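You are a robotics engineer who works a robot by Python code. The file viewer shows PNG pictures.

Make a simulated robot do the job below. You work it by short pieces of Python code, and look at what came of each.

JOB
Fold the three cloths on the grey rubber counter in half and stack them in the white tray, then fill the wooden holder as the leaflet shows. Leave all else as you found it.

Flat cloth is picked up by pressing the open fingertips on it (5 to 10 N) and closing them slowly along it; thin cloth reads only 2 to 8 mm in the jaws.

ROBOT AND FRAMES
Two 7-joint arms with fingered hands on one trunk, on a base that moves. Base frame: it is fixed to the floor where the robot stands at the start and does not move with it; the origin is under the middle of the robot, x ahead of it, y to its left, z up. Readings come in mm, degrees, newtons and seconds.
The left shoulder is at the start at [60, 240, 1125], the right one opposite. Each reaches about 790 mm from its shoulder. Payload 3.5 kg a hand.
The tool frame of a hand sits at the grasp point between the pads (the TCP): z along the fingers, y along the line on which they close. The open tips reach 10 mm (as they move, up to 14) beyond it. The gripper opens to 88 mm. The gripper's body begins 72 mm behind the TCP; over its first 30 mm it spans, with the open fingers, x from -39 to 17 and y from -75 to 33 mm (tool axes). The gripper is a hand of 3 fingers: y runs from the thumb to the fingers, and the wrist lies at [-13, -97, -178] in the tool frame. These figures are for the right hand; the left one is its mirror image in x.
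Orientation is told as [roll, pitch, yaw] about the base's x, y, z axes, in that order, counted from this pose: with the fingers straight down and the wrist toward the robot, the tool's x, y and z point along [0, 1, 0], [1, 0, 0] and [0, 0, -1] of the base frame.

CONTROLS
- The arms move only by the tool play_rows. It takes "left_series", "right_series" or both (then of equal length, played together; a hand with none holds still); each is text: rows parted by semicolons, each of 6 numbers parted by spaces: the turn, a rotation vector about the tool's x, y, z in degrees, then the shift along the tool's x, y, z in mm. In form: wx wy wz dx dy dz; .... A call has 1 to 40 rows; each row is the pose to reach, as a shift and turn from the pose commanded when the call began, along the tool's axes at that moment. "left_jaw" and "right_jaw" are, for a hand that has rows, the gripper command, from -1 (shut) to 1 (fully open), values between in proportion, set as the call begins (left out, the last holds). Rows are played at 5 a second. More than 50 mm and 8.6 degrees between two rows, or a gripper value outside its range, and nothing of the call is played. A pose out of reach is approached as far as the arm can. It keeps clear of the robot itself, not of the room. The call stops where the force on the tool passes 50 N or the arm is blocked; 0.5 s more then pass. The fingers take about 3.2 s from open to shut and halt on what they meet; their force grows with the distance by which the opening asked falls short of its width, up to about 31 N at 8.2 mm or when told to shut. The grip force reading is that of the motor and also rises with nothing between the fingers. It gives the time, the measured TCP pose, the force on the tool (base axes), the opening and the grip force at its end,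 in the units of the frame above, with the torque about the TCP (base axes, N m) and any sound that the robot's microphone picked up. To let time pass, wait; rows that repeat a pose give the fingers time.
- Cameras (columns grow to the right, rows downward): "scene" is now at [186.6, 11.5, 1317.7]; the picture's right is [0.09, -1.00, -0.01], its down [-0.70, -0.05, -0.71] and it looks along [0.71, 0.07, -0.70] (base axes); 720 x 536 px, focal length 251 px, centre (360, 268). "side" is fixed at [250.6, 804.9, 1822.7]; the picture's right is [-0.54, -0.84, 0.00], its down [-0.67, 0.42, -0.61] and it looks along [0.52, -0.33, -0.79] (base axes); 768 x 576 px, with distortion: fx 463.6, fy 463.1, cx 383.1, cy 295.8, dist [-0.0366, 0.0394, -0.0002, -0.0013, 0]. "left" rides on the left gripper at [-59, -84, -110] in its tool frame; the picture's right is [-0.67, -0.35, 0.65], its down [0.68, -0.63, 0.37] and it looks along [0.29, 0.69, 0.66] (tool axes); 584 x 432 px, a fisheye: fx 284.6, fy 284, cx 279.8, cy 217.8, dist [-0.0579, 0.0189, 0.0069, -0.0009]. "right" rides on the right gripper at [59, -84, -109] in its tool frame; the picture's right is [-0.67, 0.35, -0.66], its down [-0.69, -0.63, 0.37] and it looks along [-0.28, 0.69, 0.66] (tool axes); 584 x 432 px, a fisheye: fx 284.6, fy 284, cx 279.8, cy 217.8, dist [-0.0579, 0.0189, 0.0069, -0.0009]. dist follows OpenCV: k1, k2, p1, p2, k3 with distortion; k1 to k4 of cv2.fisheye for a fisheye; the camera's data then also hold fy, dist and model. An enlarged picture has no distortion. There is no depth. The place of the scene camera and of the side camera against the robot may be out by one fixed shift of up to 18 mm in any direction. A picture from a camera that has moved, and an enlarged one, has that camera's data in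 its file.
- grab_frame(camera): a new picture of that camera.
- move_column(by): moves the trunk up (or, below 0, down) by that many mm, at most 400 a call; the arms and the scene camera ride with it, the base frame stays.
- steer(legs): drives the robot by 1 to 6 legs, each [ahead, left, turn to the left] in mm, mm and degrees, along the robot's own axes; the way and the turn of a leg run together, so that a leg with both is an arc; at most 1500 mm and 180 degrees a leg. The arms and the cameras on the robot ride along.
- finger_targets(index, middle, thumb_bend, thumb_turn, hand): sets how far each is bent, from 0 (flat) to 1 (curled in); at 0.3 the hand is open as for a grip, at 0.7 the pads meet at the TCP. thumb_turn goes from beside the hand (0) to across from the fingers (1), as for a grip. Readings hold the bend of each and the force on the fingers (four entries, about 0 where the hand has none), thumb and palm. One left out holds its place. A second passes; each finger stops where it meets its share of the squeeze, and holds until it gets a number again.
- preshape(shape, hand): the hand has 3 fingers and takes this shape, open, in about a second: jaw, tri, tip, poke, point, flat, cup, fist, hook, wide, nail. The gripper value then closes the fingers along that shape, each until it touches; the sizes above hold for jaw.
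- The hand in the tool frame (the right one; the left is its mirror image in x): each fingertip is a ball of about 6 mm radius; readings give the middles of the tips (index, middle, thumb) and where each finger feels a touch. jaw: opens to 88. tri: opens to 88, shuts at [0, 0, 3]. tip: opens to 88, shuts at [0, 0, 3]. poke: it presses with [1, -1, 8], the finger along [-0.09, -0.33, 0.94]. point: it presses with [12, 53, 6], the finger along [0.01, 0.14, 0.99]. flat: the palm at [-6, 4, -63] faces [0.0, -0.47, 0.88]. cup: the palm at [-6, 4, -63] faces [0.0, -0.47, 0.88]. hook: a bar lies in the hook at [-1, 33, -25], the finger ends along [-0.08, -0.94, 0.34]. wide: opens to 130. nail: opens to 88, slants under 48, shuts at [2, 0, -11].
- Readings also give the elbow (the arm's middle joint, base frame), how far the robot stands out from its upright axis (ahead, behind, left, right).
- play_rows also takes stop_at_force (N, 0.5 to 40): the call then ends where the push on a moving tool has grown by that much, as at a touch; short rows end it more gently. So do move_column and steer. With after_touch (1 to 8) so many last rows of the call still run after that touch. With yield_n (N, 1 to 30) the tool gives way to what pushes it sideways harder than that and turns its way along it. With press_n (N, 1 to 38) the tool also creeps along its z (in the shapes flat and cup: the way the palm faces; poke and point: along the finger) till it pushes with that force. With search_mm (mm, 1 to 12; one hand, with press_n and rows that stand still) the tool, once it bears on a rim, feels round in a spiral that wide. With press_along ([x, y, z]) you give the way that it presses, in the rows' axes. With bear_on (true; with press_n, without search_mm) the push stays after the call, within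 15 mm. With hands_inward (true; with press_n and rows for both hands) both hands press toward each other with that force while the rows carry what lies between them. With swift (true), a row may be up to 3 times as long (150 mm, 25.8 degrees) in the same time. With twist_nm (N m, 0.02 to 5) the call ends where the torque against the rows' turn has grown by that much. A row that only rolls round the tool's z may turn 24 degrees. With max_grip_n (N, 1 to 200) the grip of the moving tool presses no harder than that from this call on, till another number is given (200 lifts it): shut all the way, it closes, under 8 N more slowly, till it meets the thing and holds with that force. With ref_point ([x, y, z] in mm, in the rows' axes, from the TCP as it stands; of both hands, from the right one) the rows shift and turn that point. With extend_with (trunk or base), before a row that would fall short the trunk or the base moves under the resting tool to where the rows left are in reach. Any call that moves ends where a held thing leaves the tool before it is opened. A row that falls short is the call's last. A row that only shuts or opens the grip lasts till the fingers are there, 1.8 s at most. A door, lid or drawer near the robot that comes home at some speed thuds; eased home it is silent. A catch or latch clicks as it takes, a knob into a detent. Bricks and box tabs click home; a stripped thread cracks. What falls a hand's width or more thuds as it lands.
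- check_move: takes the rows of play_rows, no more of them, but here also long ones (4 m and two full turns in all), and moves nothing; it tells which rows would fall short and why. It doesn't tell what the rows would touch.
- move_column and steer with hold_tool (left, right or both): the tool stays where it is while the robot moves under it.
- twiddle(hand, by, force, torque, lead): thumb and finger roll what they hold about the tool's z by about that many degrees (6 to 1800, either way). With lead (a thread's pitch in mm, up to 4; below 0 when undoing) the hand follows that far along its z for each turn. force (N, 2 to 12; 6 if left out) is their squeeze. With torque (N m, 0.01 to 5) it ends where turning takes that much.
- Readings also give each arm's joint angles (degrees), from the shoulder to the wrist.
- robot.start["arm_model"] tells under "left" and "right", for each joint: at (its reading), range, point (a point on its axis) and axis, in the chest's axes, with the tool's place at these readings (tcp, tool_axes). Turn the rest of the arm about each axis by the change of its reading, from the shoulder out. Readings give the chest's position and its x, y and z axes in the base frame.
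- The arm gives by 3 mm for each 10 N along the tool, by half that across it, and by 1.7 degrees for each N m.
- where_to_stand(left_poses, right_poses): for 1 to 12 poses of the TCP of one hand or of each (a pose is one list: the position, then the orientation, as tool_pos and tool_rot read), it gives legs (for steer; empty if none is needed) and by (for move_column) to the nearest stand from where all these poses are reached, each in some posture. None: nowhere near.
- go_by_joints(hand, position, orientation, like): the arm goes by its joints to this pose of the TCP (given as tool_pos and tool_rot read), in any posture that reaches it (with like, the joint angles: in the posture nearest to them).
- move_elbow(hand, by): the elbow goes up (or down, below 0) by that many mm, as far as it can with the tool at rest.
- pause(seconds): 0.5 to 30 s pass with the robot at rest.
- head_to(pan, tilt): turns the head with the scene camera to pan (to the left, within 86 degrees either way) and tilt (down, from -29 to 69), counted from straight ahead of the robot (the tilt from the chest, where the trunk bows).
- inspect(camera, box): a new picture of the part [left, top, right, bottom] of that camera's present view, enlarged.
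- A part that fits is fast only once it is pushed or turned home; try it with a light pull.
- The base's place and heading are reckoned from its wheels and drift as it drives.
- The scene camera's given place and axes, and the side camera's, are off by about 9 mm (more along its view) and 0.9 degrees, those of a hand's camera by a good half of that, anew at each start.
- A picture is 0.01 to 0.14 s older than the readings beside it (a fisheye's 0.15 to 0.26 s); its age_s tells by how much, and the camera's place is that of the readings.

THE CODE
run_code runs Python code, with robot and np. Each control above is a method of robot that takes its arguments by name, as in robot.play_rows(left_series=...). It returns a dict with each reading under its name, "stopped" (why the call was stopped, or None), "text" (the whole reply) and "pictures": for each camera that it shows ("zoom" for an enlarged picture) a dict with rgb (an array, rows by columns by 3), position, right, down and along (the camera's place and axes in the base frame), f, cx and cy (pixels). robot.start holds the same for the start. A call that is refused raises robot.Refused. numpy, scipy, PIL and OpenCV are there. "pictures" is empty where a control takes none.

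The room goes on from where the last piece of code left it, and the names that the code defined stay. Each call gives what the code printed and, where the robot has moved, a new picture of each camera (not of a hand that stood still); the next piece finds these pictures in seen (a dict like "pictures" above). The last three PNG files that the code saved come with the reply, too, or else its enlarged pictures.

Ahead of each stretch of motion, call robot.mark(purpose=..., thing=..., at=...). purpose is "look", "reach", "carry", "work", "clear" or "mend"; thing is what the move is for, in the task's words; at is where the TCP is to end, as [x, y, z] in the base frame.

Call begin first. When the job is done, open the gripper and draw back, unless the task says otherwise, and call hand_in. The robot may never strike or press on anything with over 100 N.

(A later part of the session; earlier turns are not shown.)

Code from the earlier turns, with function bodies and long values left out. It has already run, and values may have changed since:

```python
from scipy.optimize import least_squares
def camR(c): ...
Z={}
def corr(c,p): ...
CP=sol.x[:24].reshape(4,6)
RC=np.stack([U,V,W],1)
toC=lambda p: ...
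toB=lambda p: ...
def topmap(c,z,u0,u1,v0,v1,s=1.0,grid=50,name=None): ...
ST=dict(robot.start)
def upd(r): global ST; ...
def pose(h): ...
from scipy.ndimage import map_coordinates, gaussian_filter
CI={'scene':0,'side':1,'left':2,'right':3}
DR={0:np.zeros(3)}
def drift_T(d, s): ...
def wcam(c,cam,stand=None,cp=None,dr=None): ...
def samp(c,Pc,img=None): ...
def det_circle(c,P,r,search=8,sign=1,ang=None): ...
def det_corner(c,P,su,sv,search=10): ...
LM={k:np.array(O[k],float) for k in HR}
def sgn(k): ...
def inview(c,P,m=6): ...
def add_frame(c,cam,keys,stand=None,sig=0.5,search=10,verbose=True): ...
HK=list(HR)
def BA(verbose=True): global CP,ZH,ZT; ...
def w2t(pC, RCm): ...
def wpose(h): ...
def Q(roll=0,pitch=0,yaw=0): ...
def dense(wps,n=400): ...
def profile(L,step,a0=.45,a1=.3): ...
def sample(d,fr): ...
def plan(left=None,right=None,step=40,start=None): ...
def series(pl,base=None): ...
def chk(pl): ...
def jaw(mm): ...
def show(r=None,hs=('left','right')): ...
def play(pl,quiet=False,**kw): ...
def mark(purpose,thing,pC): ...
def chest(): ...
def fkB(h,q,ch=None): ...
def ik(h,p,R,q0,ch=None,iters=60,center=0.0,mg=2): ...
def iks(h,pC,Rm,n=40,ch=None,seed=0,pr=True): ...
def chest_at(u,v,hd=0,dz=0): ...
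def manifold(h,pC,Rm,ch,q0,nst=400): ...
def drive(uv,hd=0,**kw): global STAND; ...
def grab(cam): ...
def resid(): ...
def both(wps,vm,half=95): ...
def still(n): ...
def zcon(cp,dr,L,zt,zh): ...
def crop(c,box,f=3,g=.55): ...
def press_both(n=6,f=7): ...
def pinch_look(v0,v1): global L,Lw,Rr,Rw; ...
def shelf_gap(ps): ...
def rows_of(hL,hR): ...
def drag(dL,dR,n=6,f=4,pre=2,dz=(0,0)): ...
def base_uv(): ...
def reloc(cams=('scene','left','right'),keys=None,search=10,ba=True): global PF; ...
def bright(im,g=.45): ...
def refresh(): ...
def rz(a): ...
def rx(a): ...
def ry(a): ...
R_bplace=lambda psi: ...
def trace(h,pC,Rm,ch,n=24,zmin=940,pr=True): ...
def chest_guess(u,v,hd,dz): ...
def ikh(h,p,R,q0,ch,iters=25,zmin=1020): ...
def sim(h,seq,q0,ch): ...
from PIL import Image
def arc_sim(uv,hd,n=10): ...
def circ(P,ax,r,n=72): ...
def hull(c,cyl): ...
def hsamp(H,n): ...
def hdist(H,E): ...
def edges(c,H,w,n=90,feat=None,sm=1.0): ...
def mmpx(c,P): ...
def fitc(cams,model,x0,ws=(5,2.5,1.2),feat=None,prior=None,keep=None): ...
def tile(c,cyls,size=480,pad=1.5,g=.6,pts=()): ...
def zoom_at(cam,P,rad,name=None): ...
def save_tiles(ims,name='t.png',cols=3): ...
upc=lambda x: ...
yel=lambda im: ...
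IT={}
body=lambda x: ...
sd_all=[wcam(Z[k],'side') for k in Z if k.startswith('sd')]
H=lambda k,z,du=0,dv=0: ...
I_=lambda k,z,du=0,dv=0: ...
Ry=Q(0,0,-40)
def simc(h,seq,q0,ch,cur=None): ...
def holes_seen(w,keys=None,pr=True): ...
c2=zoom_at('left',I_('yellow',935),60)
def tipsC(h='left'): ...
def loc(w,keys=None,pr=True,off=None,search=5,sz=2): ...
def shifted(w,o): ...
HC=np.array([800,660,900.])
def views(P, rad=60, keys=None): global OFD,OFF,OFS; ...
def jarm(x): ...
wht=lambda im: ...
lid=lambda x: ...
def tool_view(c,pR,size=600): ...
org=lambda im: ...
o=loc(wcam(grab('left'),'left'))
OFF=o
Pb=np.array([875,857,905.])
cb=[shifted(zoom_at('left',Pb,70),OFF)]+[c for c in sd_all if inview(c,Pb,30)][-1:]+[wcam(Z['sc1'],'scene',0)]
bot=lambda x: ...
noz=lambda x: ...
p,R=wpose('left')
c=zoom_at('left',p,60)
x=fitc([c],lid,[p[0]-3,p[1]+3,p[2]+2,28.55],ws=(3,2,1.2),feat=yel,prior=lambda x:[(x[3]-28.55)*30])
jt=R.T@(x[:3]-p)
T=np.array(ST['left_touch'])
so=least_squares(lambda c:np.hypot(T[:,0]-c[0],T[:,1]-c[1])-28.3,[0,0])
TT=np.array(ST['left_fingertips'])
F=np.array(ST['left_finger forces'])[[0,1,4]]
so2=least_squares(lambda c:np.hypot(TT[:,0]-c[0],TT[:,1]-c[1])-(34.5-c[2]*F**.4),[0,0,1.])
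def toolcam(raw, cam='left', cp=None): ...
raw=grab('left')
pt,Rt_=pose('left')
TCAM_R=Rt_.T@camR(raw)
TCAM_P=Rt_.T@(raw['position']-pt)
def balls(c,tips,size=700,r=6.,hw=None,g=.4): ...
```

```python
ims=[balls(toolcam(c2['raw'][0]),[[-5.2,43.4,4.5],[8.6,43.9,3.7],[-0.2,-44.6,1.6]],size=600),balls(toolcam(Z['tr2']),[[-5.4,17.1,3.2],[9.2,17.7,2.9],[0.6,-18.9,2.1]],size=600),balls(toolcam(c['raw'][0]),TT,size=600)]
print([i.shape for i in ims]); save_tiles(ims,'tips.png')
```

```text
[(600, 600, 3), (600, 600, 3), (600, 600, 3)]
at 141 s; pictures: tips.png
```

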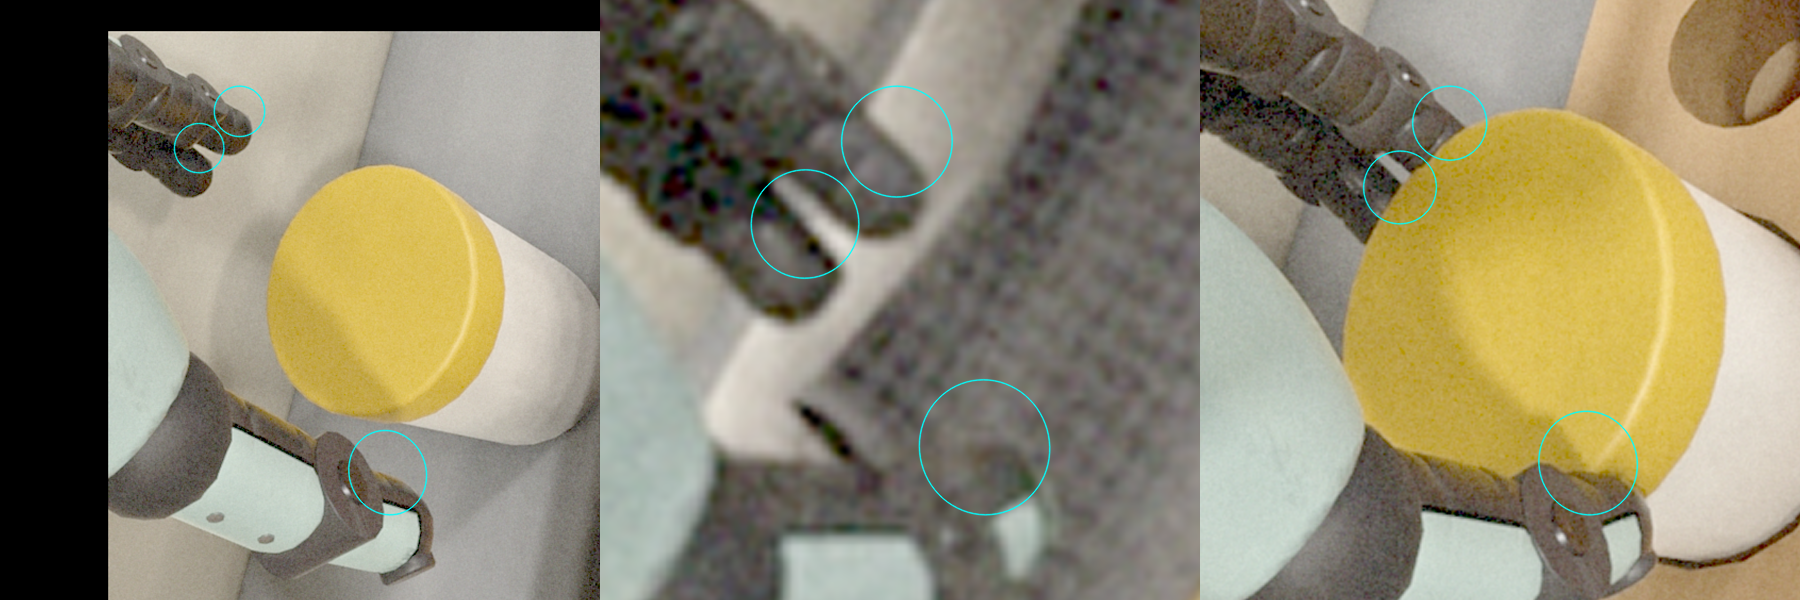

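```python
CP_old=CP.copy(); DR5_old=DR[5].copy()
CP[2,:3]+=TCAM_R.T@np.array([-1.6,6.1,1.2])
o=loc(wcam(grab('left'),'left'),off=[7,-5,0]); print(o)
DR[5]=DR[5]-np.r_[toB(np.r_[o[:2],0])[:2],0]
OFF=np.array([0,0,o[2]]); OFF=loc(wcam(grab('left'),'left')); OFS=loc(zoom_at('scene',HC,120),off=[-4,3,-.5],search=7,sz=1)
show(None,['left']); print(LM['hole_y'], base_uv())
ims=[balls(toolcam(c2['raw'][0]),[[-5.2,43.4,4.5],[8.6,43.9,3.7],[-0.2,-44.6,1.6]],size=600),balls(toolcam(Z['tr2']),[[-5.4,17.1,3.2],[9.2,17.7,2.9],[0.6,-18.9,2.1]],size=600),balls(toolcam(c['raw'][0]),TT,size=600)]
save_tiles(ims,'tips2.png')
```

```text
loc ['bot', 'rol', 'b1', 'b2', 'blue', 'red', 'green', 'black'] [ 6.6 -5.3 -0.3] rms 1.12
[ 6.61 -5.33 -0.3 ]
loc ['bot', 'rol', 'b1', 'b2', 'blue', 'red', 'green', 'black'] [ 0.   0.  -0.3] rms 1.13
loc ['bot', 'rol', 'b1', 'b2', 'blue', 'red', 'green', 'black'] [-4.1  2.7 -0.4] rms 1.1
left C [822.4 740.7 946.5] rpy [  0.    0.  -39.8] F [ 0.3 -1.5  1.5] w 48.1 g 13.9 elb [ 578. 1023. 1081.] q [37.9, 54.6, -23.8, 92.1, 75.1, -77.9, 37.6]
    tips [[-3.8, 31.6, 2.8], [10.0, 30.0, 3.4], [0.1, -29.2, 2.0]] ff [8.3, 5.9, 0.0, 0.1, 13.5, 0.1]
base [182.7 715.9] -27.9 chest [ 179.  715. 1211.] t 141.2
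[821.9  739.25 899.79] (array([172.52, 721.71]), np.float64(-27.84786719040752))
at 141 s; pictures: tips2.png
```

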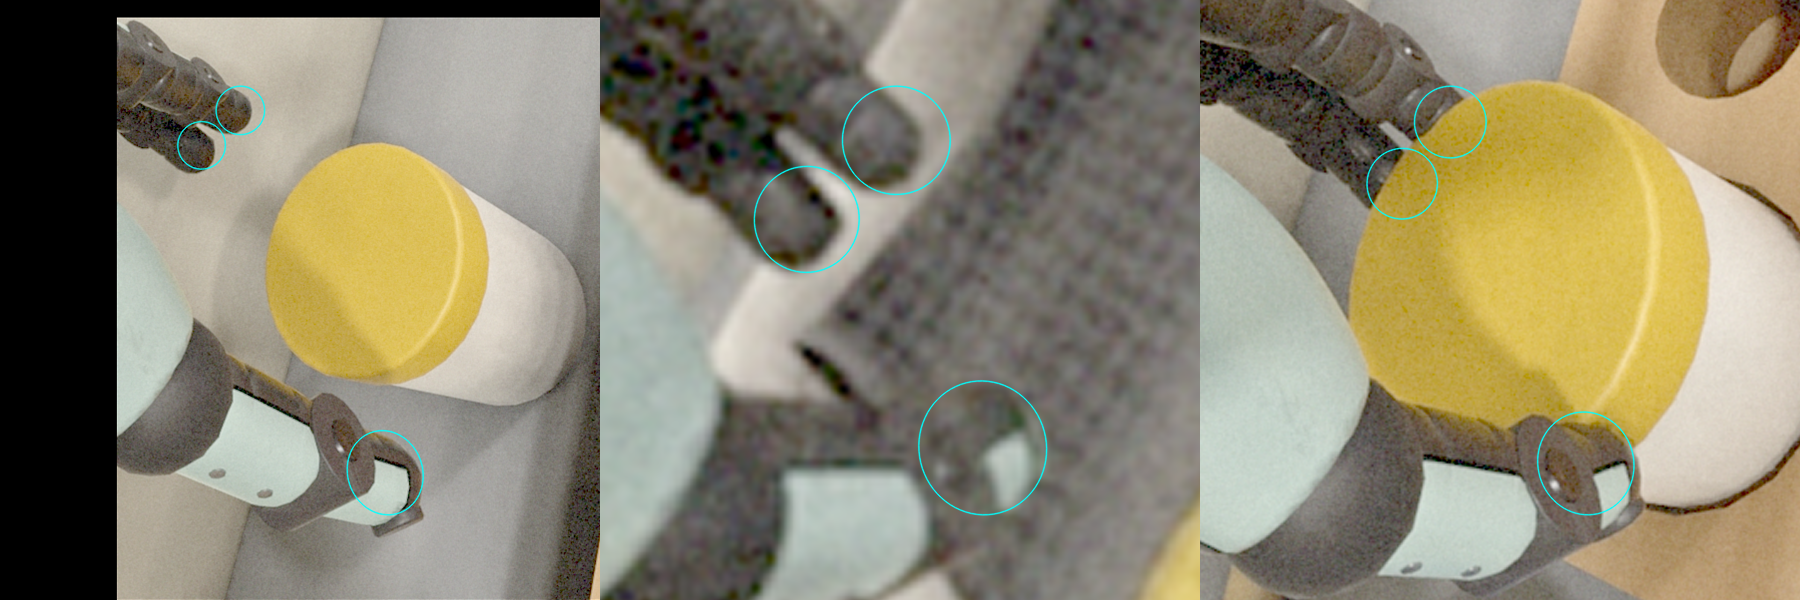

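```python
p,R=wpose('left')
mark('clear','yellow-lid jar',p+[0,0,32])
play({'left':[(p,Ry),(p+[0,0,1],Ry),(p+[0,0,10],Ry),(p+[1,2,30],Ry)]},left_jaw=jaw(68))
Rb=Q(0,0,-15); g=I_('bottle',912)-Rb@np.array([1.,.5,0])
mark('reach','orange bottle',g)
pl=plan(left=[(np.array([845,795,992.]),Q(0,0,-28)),(g+[-2,-4,68],Rb),(g+[0,0,35],Rb),(g,Rb)],step=36)
pl['left'].append(pl['left'][-1])
if 'every row' in chk(pl)['text']: play(pl,left_jaw=jaw(48))
```

```text
stopped: None ["left joints allow a turn about the tool's z of: [100.0, -90.0]"]
left C [824.  743.6 975.8] rpy [  0.    0.  -40.4] F [-0.4 -0.8 -0.7] w 68.6 g 0.1 elb [ 584. 1026. 1096.] q [40.2, 57.0, -23.1, 93.3, 79.5, -81.2, 38.7]
    tips [[-5.4, 40.2, 3.5], [10.0, 40.0, 2.8], [-0.4, -41.1, 3.6]] ff [0.0, 0.1, 0.0, 0.0, 0.1, 0.0]
base [182.7 715.9] -27.9 chest [ 180.  715. 1211.] t 142.6
CHECK 9 rows: every row is in reach
stopped: None ["left joints allow a turn about the tool's z of: [80.0, -120.0]"]
left C [871.2 856.5 911.1] rpy [ -0.2   0.2 -15. ] F [ 0.6 -0.5  0.6] w 48.6 g 0.0 elb [ 558. 1061. 1085.] q [30.5, 60.1, -20.7, 84.6, 66.2, -71.9, 50.8]
    tips [[-5.0, 29.8, 3.5], [9.9, 30.2, 3.9], [0.9, -31.3, 2.9]] ff [0.0, 0.0, 0.0, 0.0, 0.0, 0.1]
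base [182.7 715.9] -27.9 chest [ 179.  715. 1211.] t 144.8
at 145 s; pictures: scene, left, side
```

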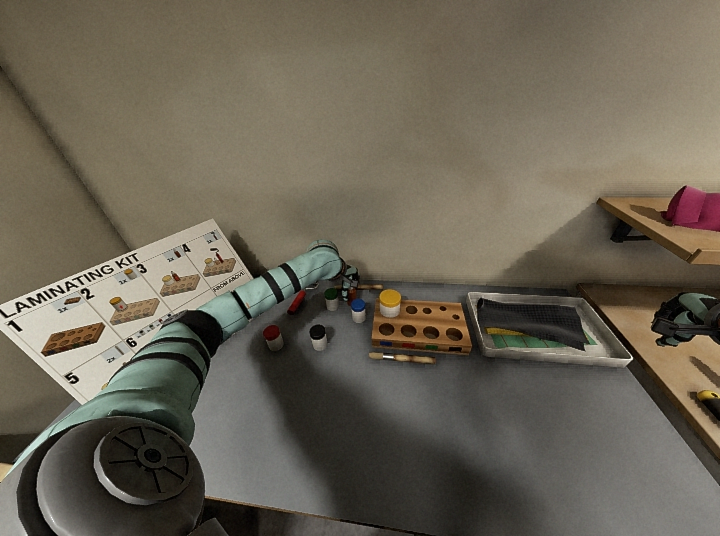

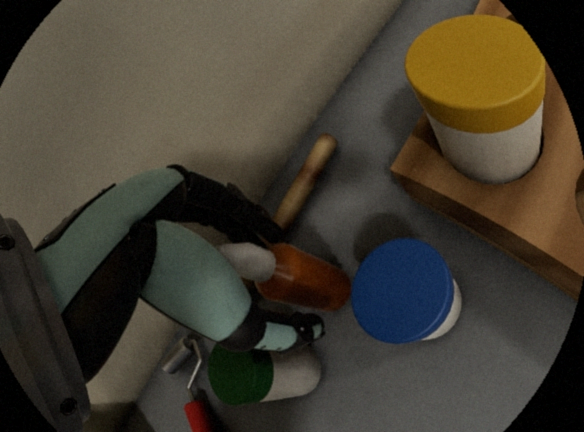

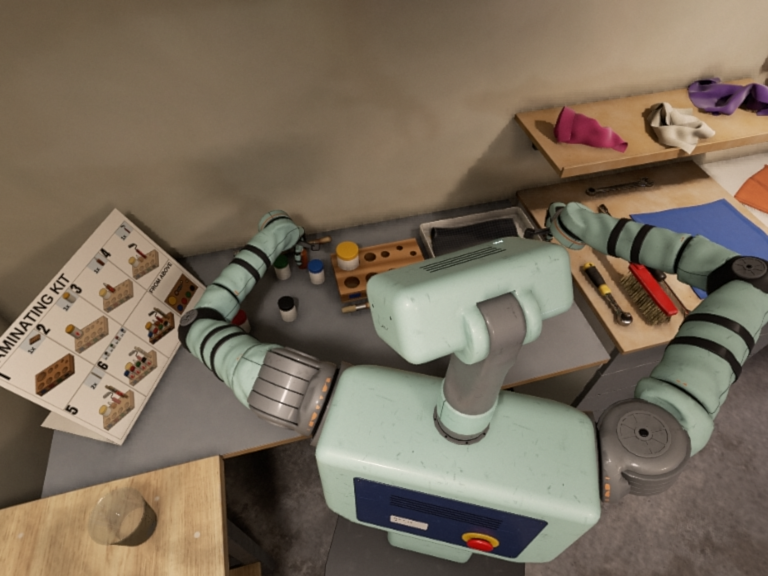

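```python
p,R=wpose('left'); c=zoom_at('left',p,70); c_b=zoom_at('left',I_('blue',915),40)
x=fitc([c],bot,IT['bottle'],ws=(2.5,1.2),feat=org,prior=lambda x:[(x[3]-14.6)*10,(x[2]-917)*3]); print('in tool',R.T@(np.r_[x[:2],p[2]]-p))
xb=fitc([c_b],upc,IT['blue'],ws=(3,1.5),prior=lambda x:[(x[3]-921.5)*10]); print(xb-IT['blue'])
save_tiles([tile(c,bot(x)+noz(x),pad=1.5,size=600,g=.45,pts=tipsC()),tile(c_b,upc(xb),pad=1.5,size=600)],'v1.png')
```

```text
fit [872.9 856.9 917.   14.4] res [0.17]
in tool [ 0.74  1.51 -0.01]
fit [814.8 826.4 908.6 921.5  19.4] res [0.06]
[ 0.84 -0.25 -1.02  0.   -0.35]
at 145 s; pictures: v1.png
```

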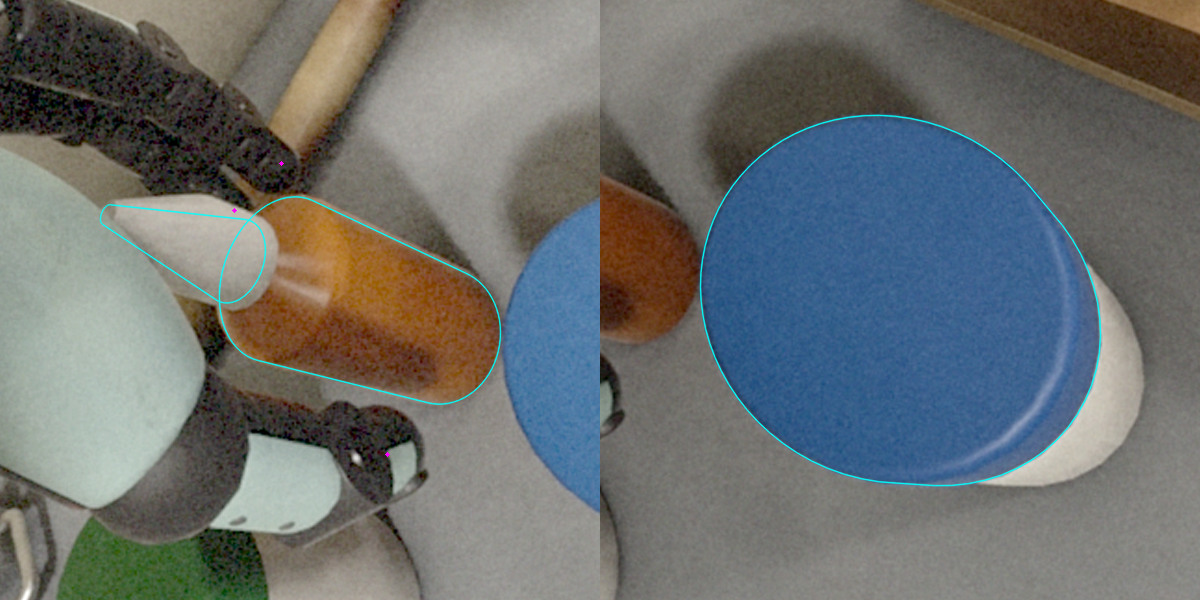

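```python
r=upd(robot.play_rows(left_series=still(1),left_jaw=-1,max_grip_n=8)); show(r,['left']); print(ST['left_touch'])
p,R=wpose('left'); c=zoom_at('left',p,70)
x=fitc([c],bot,x,ws=(2.5,1.2),feat=org,prior=lambda x:[(x[3]-14.5)*10,(x[2]-917)*3]); d=x[:2]-p[:2]; print('in tool',R.T@np.r_[d,0])
save_tiles([tile(c,bot(x)+noz(x),pad=1.5,size=600,g=.45,pts=tipsC())],'v2.png')
if 19<ST['left_width']<30 and ST['left_grip_force']>5:
    tgt=H('bot',957)-np.r_[d,0]
    mark('carry','orange bottle',tgt-[0,0,38])
    # pass behind the yellow jar, with the bottle's foot above the holder
    pl=plan(left=[(p+[3,-3,32],Rb),(np.array([884,805,978.]),Rb),(np.array([884,735,984.]),Rb),(np.array([858,688,978.]),Rb),(tgt+[3,0,9],Rb),(tgt,Rb)],step=36)
    pl['left'].append(pl['left'][-1])
    for P,_ in pl['left']: print(P.round(0),'to jar',round(np.hypot(*(P[:2]-LM['hole_y'][:2]))-28.5-14.6),'to blue',round(np.hypot(*(P[:2]-IT['blue'][:2]))-19.5-14.6))
    chk(pl)
```

```text
stopped: None ["left joints allow a turn about the tool's z of: [80.0, -120.0]"]
left C [871.3 856.6 911.6] rpy [ -0.2   0.2 -15. ] F [ 0.7 -0.5  0.9] w 19.7 g 7.7 elb [ 558. 1061. 1086.] q [30.6, 60.2, -20.7, 84.6, 66.2, -71.9, 50.8]
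    tips [[-6.2, 15.9, 4.1], [10.6, 14.7, 2.8], [-0.6, -20.9, 2.6]] ff [5.6, 1.7, 0.0, 0.0, 7.4, 0.1]
base [182.7 715.9] -27.9 chest [ 179.  715. 1211.] t 146.7
[[-3.6, 13.0, 4.3], [7.2, 11.0, 3.0], [-0.7, -16.3, 3.8]]
fit [870.6 856.7 917.   13.1] res [0.27]
in tool [-0.04 -0.77  0.  ]
[873. 855. 931.] to jar 84 to blue 31
[878. 844. 958.] to jar 76 to blue 32
[884. 814. 976.] to jar 54 to blue 37
[884. 779. 982.] to jar 30 to blue 51
[884. 743. 984.] to jar 19 to blue 75
[876. 709. 982.] to jar 19 to blue 99
[851. 685. 976.] to jar 19 to blue 113
[831. 679. 967.] to jar 18 to blue 115
[827. 679. 957.] to jar 17 to blue 114
[827. 679. 957.] to jar 17 to blue 114
CHECK 10 rows: every row is in reach
at 147 s; pictures: scene, left, side, v2.png
```

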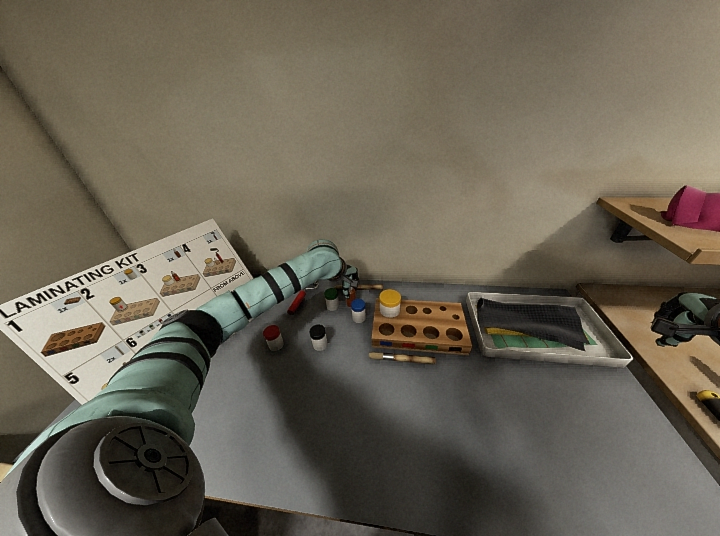

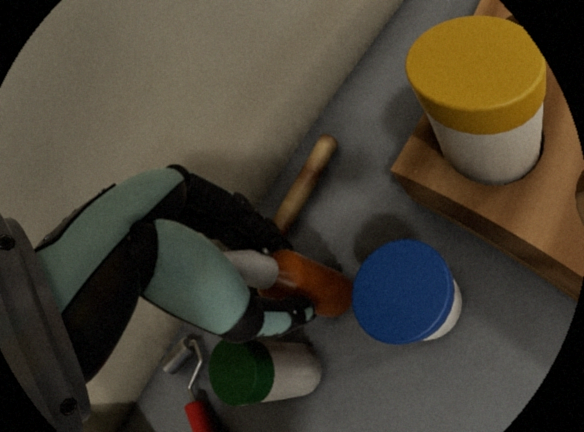

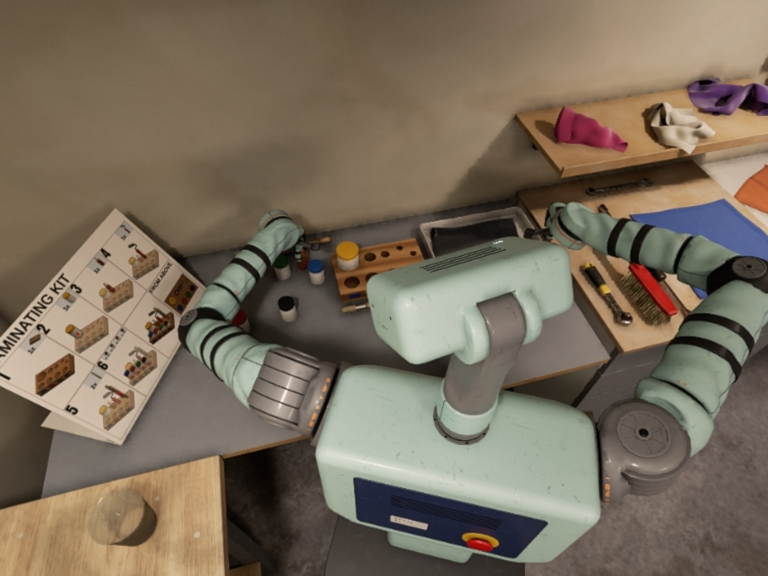

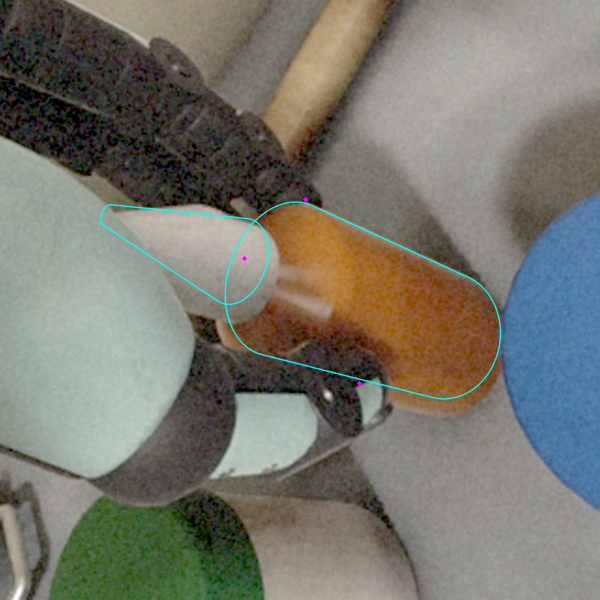

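```python
d=(Rb@np.array([-.2,-1.8,0]))[:2]; tgt=H('bot',957)-np.r_[d,0]
pl=plan(left=[(p+[3,-3,32],Rb),(np.array([884,805,978.]),Rb),(np.array([884,735,984.]),Rb),(np.array([858,688,978.]),Rb),(tgt+[3,0,9],Rb),(tgt,Rb)],step=36)
pl['left']+=[pl['left'][-1]]
play(pl)
```

```text
stopped: None ["left joints allow a turn about the tool's z of: [100.0, -100.0]"]
left C [829.1 678.7 956.1] rpy [  0.   -0.2 -15. ] F [ 1.3 -0.   0.5] w 20.5 g 7.7 elb [ 601.  953. 1079.] q [48.4, 44.8, -31.9, 89.3, 61.1, -94.9, 76.8]
    tips [[-4.8, 15.9, 3.7], [9.0, 15.0, 3.1], [0.2, -21.0, 2.6]] ff [6.5, 2.8, 0.1, 0.0, 8.6, 0.1]
base [182.7 715.9] -27.9 chest [ 180.  714. 1211.] t 149.5
at 150 s; pictures: scene, left, side
```

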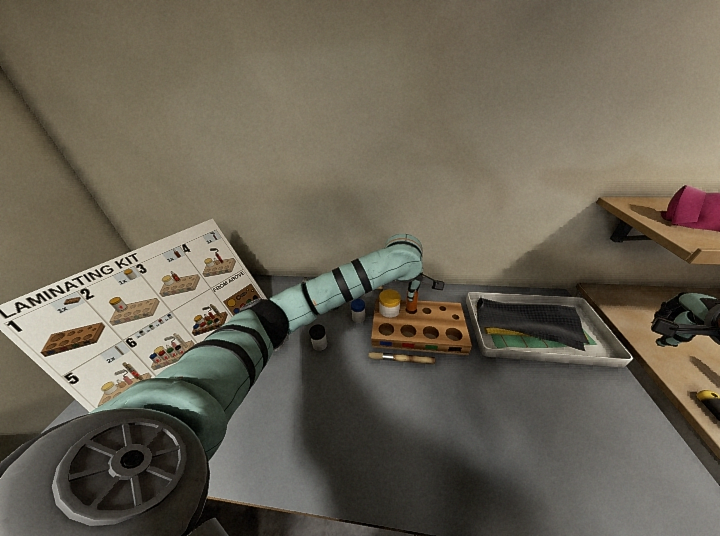

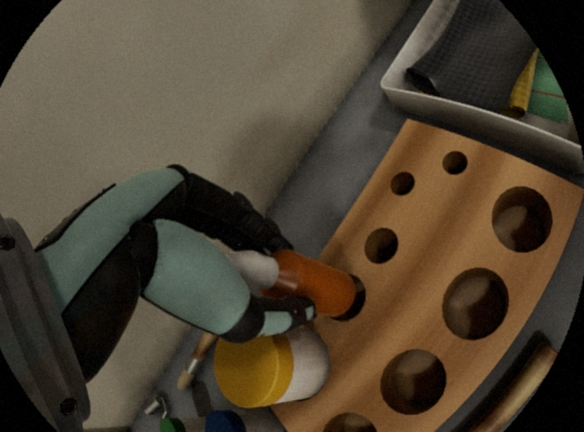

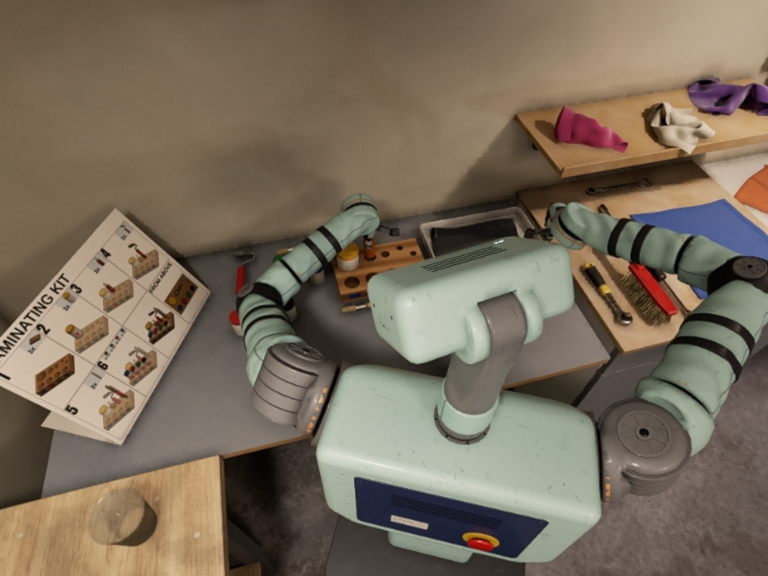

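```python
V=views(H('bot',925),45,keys=[k for k in HK if k not in('hole_y','hole_bot')])
p,R=wpose('left'); zb=p[2]-OFF[2]-49.2
def rod(x,L,r0=0.):
    A=np.array(x[:3]); ax=np.array([x[3],x[4],L]); ax=ax/np.linalg.norm(ax); return [(A+ax*r0,A+ax*L,x[5])]
botm=lambda x: rod(x,54.5,1.5)
red=lambda im:(im[...,0]-im[...,1])/(im.sum(-1)+30)
x=fitc(list(V.values()),botm,[826.4,679.2,zb,0,0,14.5],ws=(3,2,1.2),feat=red,prior=lambda x:[(x[2]-zb)*10,(x[5]-14.6)*10])
print('foot-hole',x[:2]-LM['hole_bot'][:2])
save_tiles([tile(c,botm(x)+[(H('bot',899.8),H('bot',899.81),16)],pad=1.3,size=600) for c in V.values()],'v3.png')
```

```text
loc ['rol', 'b1', 'b2', 'red', 'green', 'black'] [ 0.3  0.8 -1.6] rms 0.67
loc ['rol', 'b1', 'b2', 'blue', 'red', 'green', 'black'] [-4.   2.8 -0.5] rms 1.11
fit [827.1 679.1 906.7   2.6   1.   14.6] res [0.22, 0.28, 0.52]
foot-hole [ 0.69 -0.1 ]
at 150 s; pictures: v3.png
```

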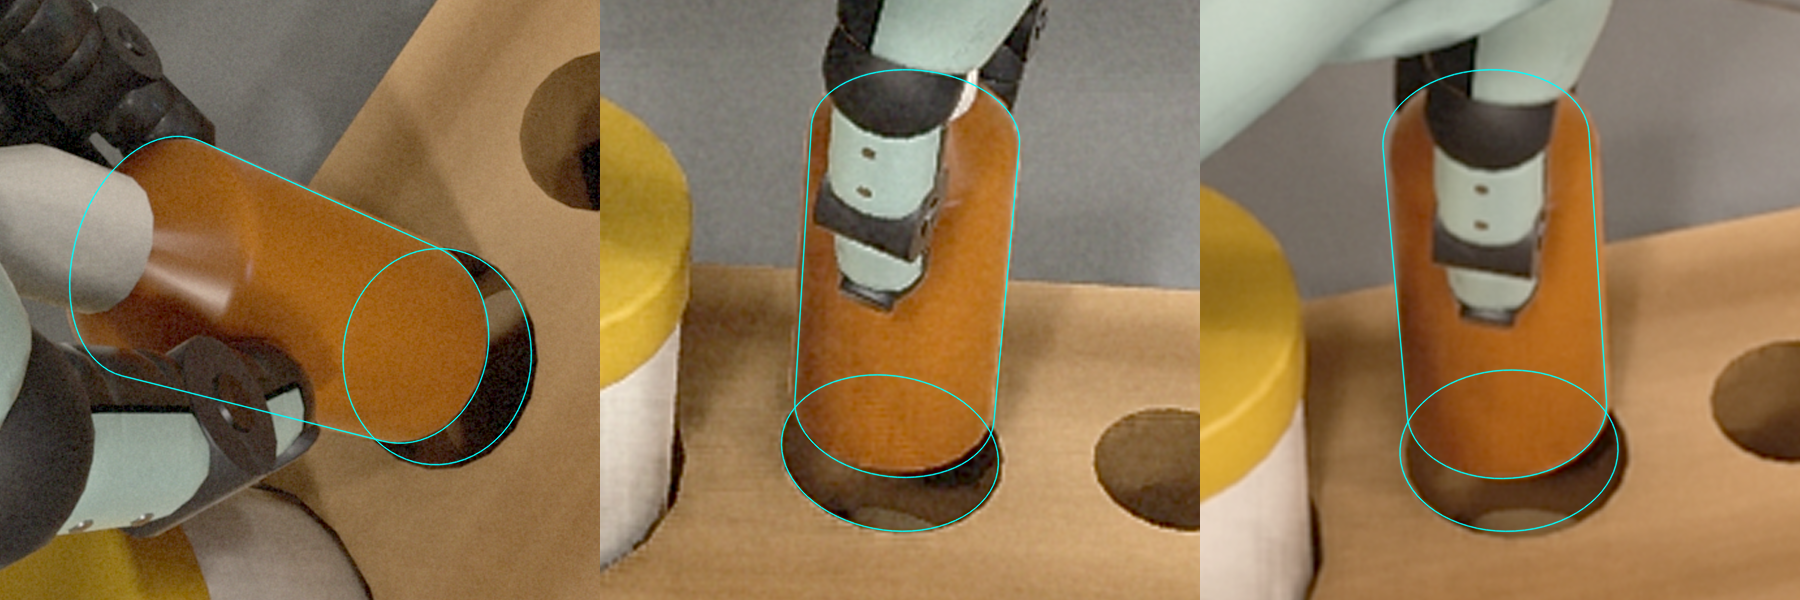

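```python
p,R=wpose('left'); t=p+[-1.0,0,0]
ps=[(t+[0,0,-z],Rb) for z in (3,8,13,18,23,28,32,35,37.5)]
r=play({'left':ps},stop_at_force=5)
```

```text
stopped: None ["left joints allow a turn about the tool's z of: [100.0, -100.0]"]
left C [828.2 678.6 919.6] rpy [  0.    0.  -14.7] F [ 0.1 -0.5  0.7] w 19.7 g 7.7 elb [ 593.  952. 1064.] q [46.0, 43.0, -33.5, 86.7, 56.2, -89.5, 75.5]
    tips [[-4.8, 15.9, 3.7], [9.0, 15.0, 3.1], [-1.4, -20.7, 3.0]] ff [6.5, 2.7, 0.0, 0.1, 8.6, 0.0]
base [182.7 715.9] -27.9 chest [ 179.  714. 1211.] t 151.8
at 152 s; pictures: scene, left, side
```

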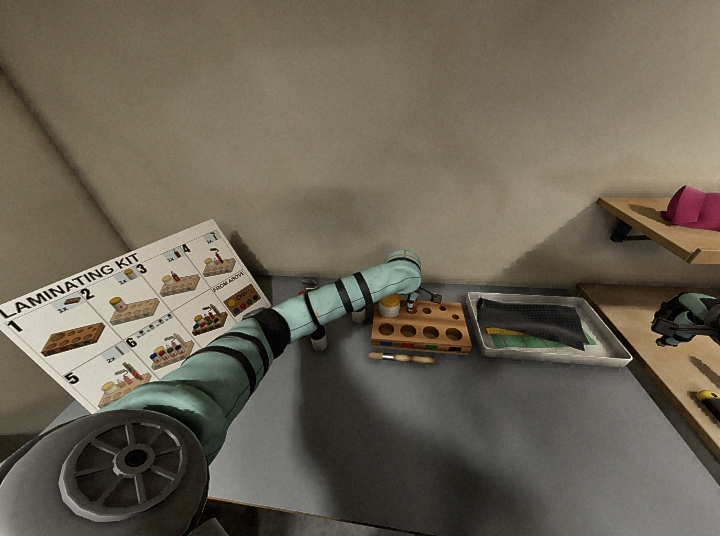

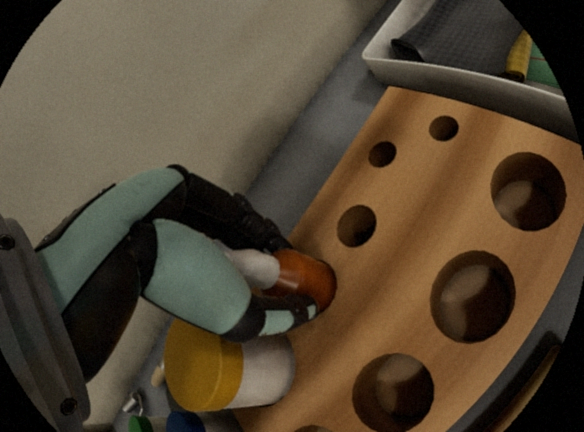

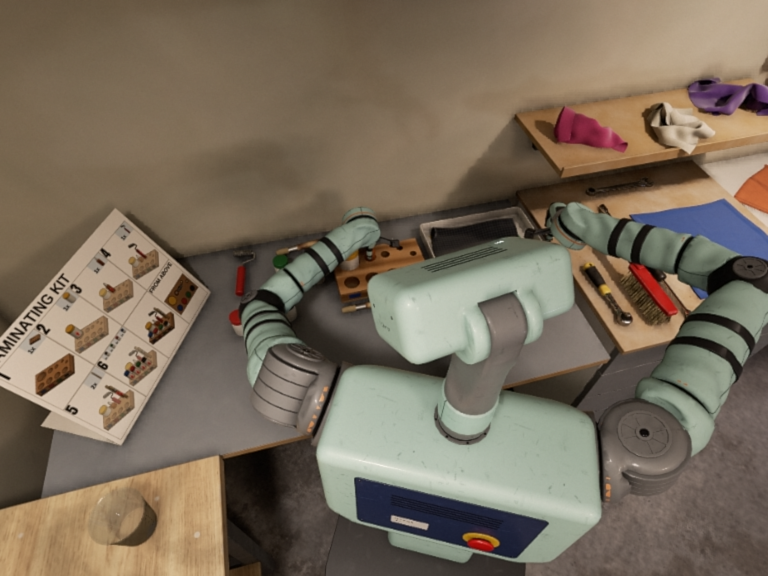

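```python
Pr=np.array([880,1020,873.])
s1_=zoom_at('side',Pr,110); sc0=wcam(Z['sc2'],'scene',0)
cands=[s1_]+[wcam(Z[n],'scene',0) for n in ('sc1','sc2') if inview(wcam(Z[n],'scene',0),Pr,10)]
print(len(cands))
hd_=lambda x:[(np.array(x[:3]),np.array(x[3:6]),x[6])]
x=fitc(cands,hd_,[809,1034,873,898,1023,873,10.5],ws=(4,2.5,1.2),feat=red,prior=lambda x:[(x[2]-x[6]-862.4)*3,(x[5]-x[6]-862.4)*3])
IT['roller']=x; print(np.linalg.norm(x[3:6]-x[:3]), np.degrees(np.arctan2(x[4]-x[1],x[3]-x[0])))
a=topmap(s1_,872,780,1010,920,1150,3.,grid=20)
save_tiles([np.ascontiguousarray(bright(a,.7))[:690,:690]]+[tile(c,hd_(x),pad=2.4,size=690) for c in cands[:2]],'v4.png')
```

```text
2
fit [ 807.9 1032.9  874.3  895.1 1022.6  874.1   10.3] res [0.14, 0.21]
87.79618994437362 -6.7606032488891055
at 152 s; pictures: none, as the robot has not moved
```

```python
ims=[np.ascontiguousarray(bright(a,.7))[:690,:690]]+[tile(c,hd_(x),pad=2.6,size=690) for c in cands[:2]]
print([i.shape for i in ims])
Image.fromarray(np.hstack(ims)).save('roller.png')
```

```text
[(690, 690, 3), (690, 690, 3), (690, 690, 3)]
at 152 s; pictures: none, as the robot has not moved
```

```python
Image.fromarray(np.hstack(ims)).resize((1800,600),Image.LANCZOS).save('roller2.png')
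```

```text
at 152 s; pictures: roller2.png
```

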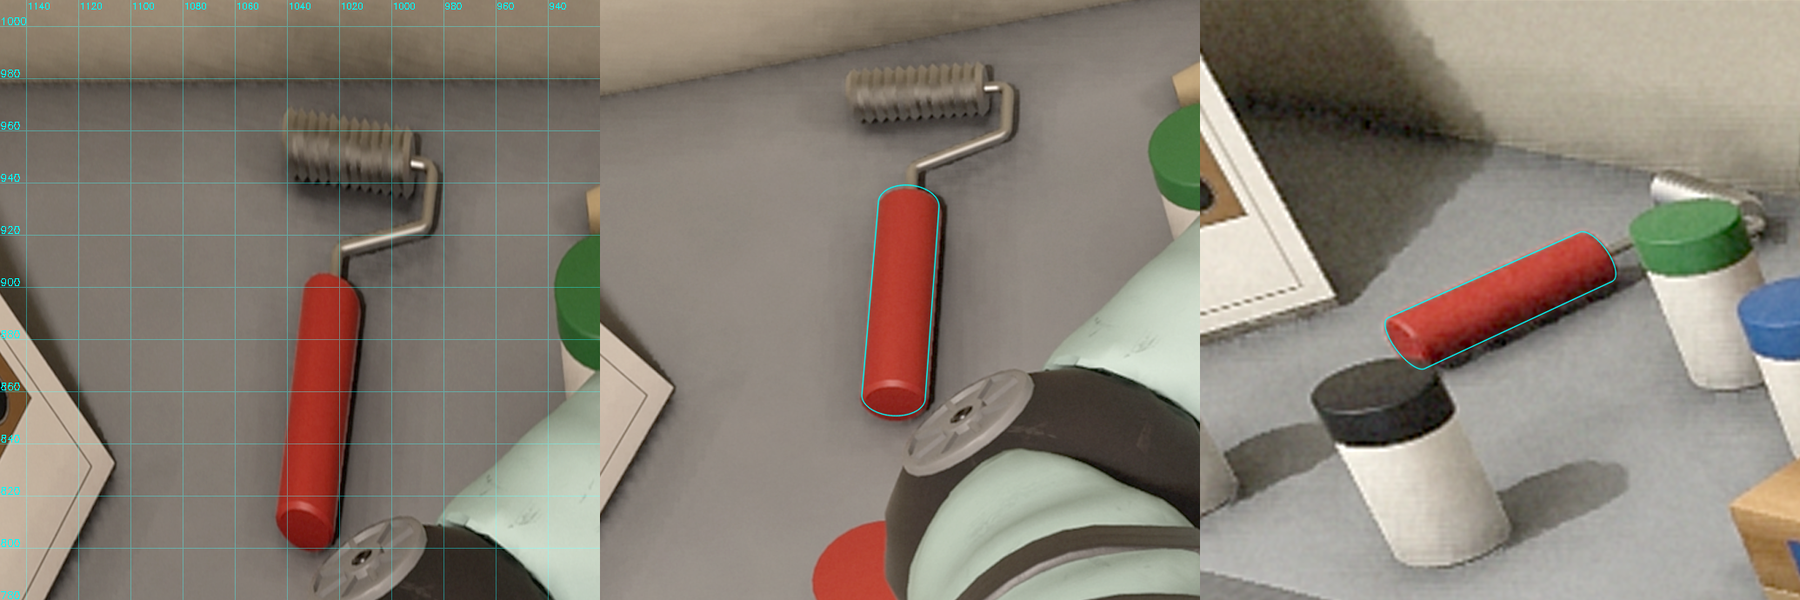

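```python
p,R=wpose('left')
A=np.array([807.5,1033.,873]); dr_=np.array([np.cos(np.radians(-6.8)),np.sin(np.radians(-6.8)),0])
R_rpick=rz(-6.8)@ry(10)@Q(0,0,90); g=A+76.5*dr_+[0,0,1.7]
st={'left':(p+[0,0,58],Rb)}
pl=plan(left=[(np.array([838,725,1000.]),Q(0,0,-2)),(np.array([868,930,985.]),rz(-30)@ry(7)@Q(0,0,90)),(g+[0,-4,55],R_rpick),(g+[0,0,25],R_rpick),(g,R_rpick)],step=42,start=st)
pl['left']+=[pl['left'][-1]]
c=chk({'left':[st['left']]+pl['left']})
if 'every row' in c['text']:
    mark('clear','orange bottle',p+[0,0,58])
    play({'left':[(p,Rb),(p+[0,0,3],Rb),(p+[0,0,20],Rb),(p+[0,0,42],Rb),(p+[0,0,58],Rb)]},left_jaw=jaw(44))
    mark('reach','red roller',g)
    play(pl)
```

```text
CHECK 18 rows: every row is in reach
stopped: None ["left joints allow a turn about the tool's z of: [110.0, -70.0]"]
left C [827.9 678.9 977.3] rpy [  0.    0.1 -15.1] F [ 1.   0.3 -0.4] w 43.5 g 0.0 elb [ 604.  952. 1087.] q [49.9, 45.3, -30.5, 90.4, 64.3, -98.7, 77.7]
    tips [[-6.2, 27.9, 3.3], [8.4, 27.9, 2.9], [-0.5, -29.3, 3.2]] ff [0.0, 0.0, 0.0, 0.1, 0.0, 0.0]
base [182.7 715.9] -27.9 chest [ 180.  714. 1211.] t 153.1
stopped: None ["left joints allow a turn about the tool's z of: [130.0, 0.0]"]
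left C [ 882.8 1023.3  874.8] rpy [10.1 -0.3 83.3] F [ 0.9 -0.2  0. ] w 43.5 g 0.0 elb [ 617.  948. 1114.] q [55.4, 47.5, -29.8, 28.1, 61.0, -114.2, 130.6]
    tips [[-6.2, 27.9, 3.3], [8.4, 27.9, 2.9], [-0.5, -29.3, 3.2]] ff [0.1, 0.1, 0.0, 0.0, 0.1, 0.0]
base [182.7 715.9] -27.9 chest [ 180.  715. 1211.] t 157.4
at 157 s; pictures: scene, left, side
```

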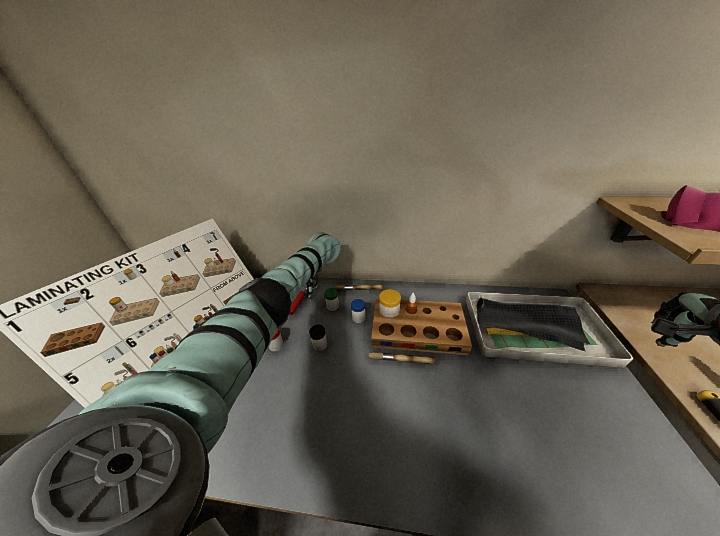

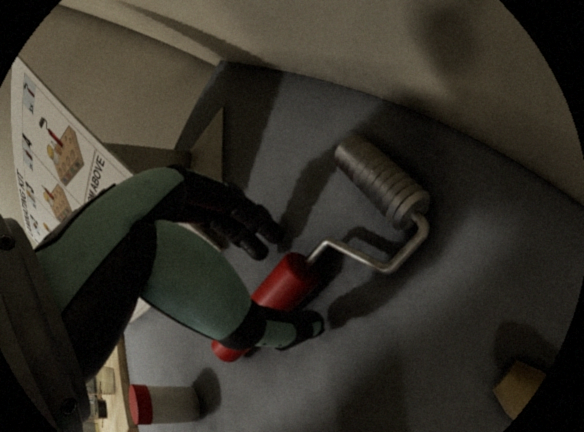

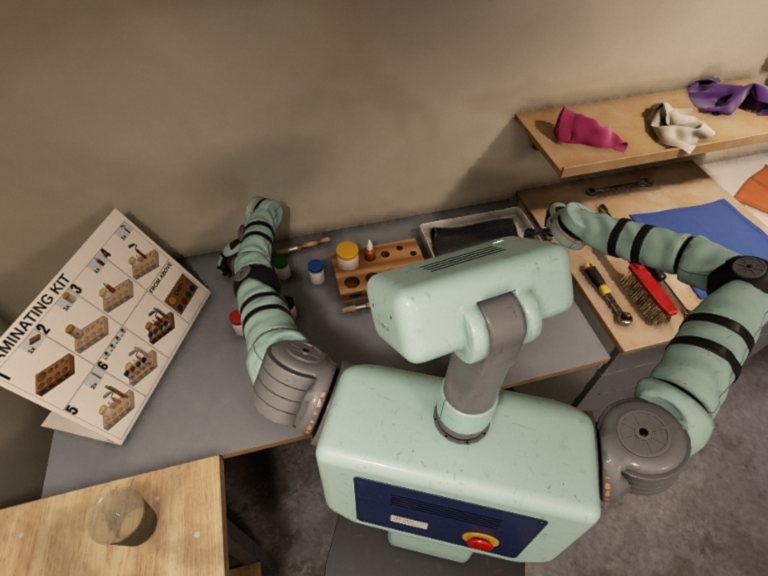

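```python
p,R=wpose('left'); c=zoom_at('left',p,75)
x=fitc([c],hd_,IT['roller'],ws=(3,2,1.2),feat=red,prior=lambda x:[(x[2]-873)*10,(x[5]-873)*10,(x[6]-10.4)*3])
print('ends in tool',R.T@(x[:3]-p),R.T@(x[3:6]-p)); print(np.round(tipsC(),1))
save_tiles([tile(c,hd_(x),pad=1.5,size=800,g=.45,pts=tipsC())],'v5.png')
```

```text
fit [ 806.6 1029.7  873.   894.5 1024.5  873.    10.4] res [0.23]
ends in tool [74.93 -2.6  15.16] [-11.58   2.57  -0.22]
[[ 891.6 1050.4  870.6]
 [ 877.4 1052.   873.6]
 [ 879.3  994.2  871.4]]
at 157 s; pictures: v5.png
```

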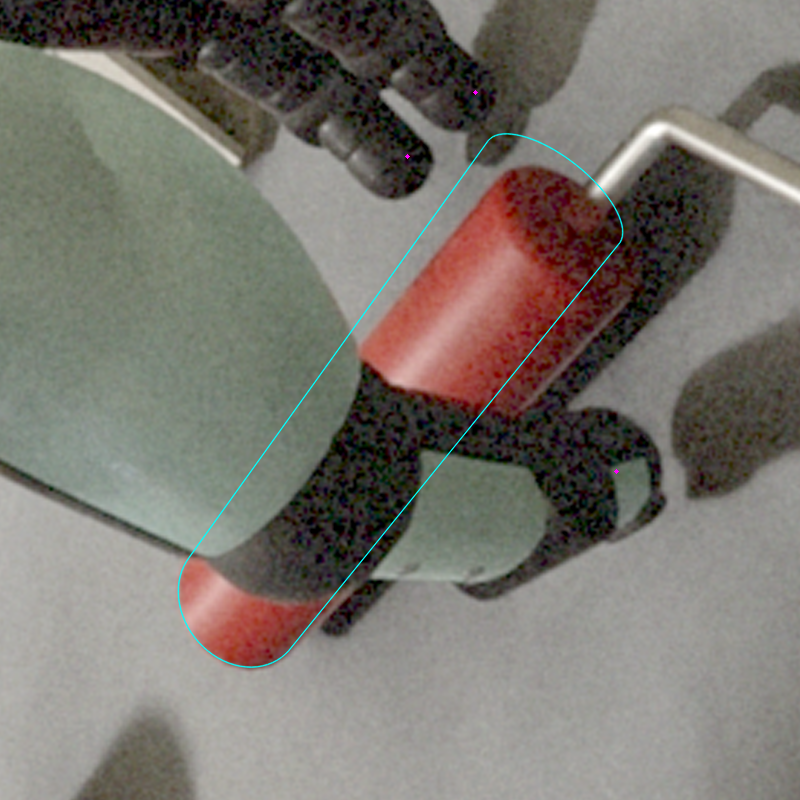

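```python
def red2(im):
    g=np.stack([gaussian_filter(im[...,k],2.) for k in range(3)],-1); return np.clip((g[...,0]-g[...,1])/(g.sum(-1)+12),0,.25)
def tile_to_px(c,cyls,uv,size,pad):
    Hs=[hull(c,cy) for cy in cyls]; A=np.vstack(Hs); ce=(A.max(0)+A.min(0))/2; hw=(A.max(0)-A.min(0)).max()/2*pad; s=size/(2*hw)
    return (np.array(uv,float)-size/2)/s+ce
E=tile_to_px(c,hd_(x),[(362,356),(430,272),(498,186),(525,166),(570,176),(620,225),(639,270),(630,292),(570,358),(520,410),(322,604),(292,645),(250,667),(200,648),(178,595),(188,562)],800,1.5)
m=mmpx(c,p)
so=least_squares(lambda y:np.r_[hdist(hull(c,hd_(y)[0]),E)*m,(y[2]-873)*2,(y[5]-873)*2,(y[6]-10.4)*1],x); y=so.x; print(y.round(1),so.fun.round(1))
print('ends in tool',R.T@(y[:3]-p),R.T@(y[3:6]-p),np.linalg.norm(y[3:6]-y[:3]),np.degrees(np.arctan2(y[4]-y[1],y[3]-y[0])))
save_tiles([tile(c,hd_(y),pad=1.5,size=800,g=.45,pts=tipsC())],'v5.png')
```

```text
[ 806.1 1030.   873.   893.7 1018.1  873.    10.1] [-0.4 -0.1  0.3  0.1  0.3 -0.2 -0.2 -0.1  0.3  0.3 -0.7  0.3 -0.1  0.1  0.  -0.2 -0.   0.  -0.3]
ends in tool [75.5  -2.39 15.28] [-11.54  -3.85  -0.26] 88.42367944092466 -7.69293993914452
at 157 s; pictures: v5.png
```

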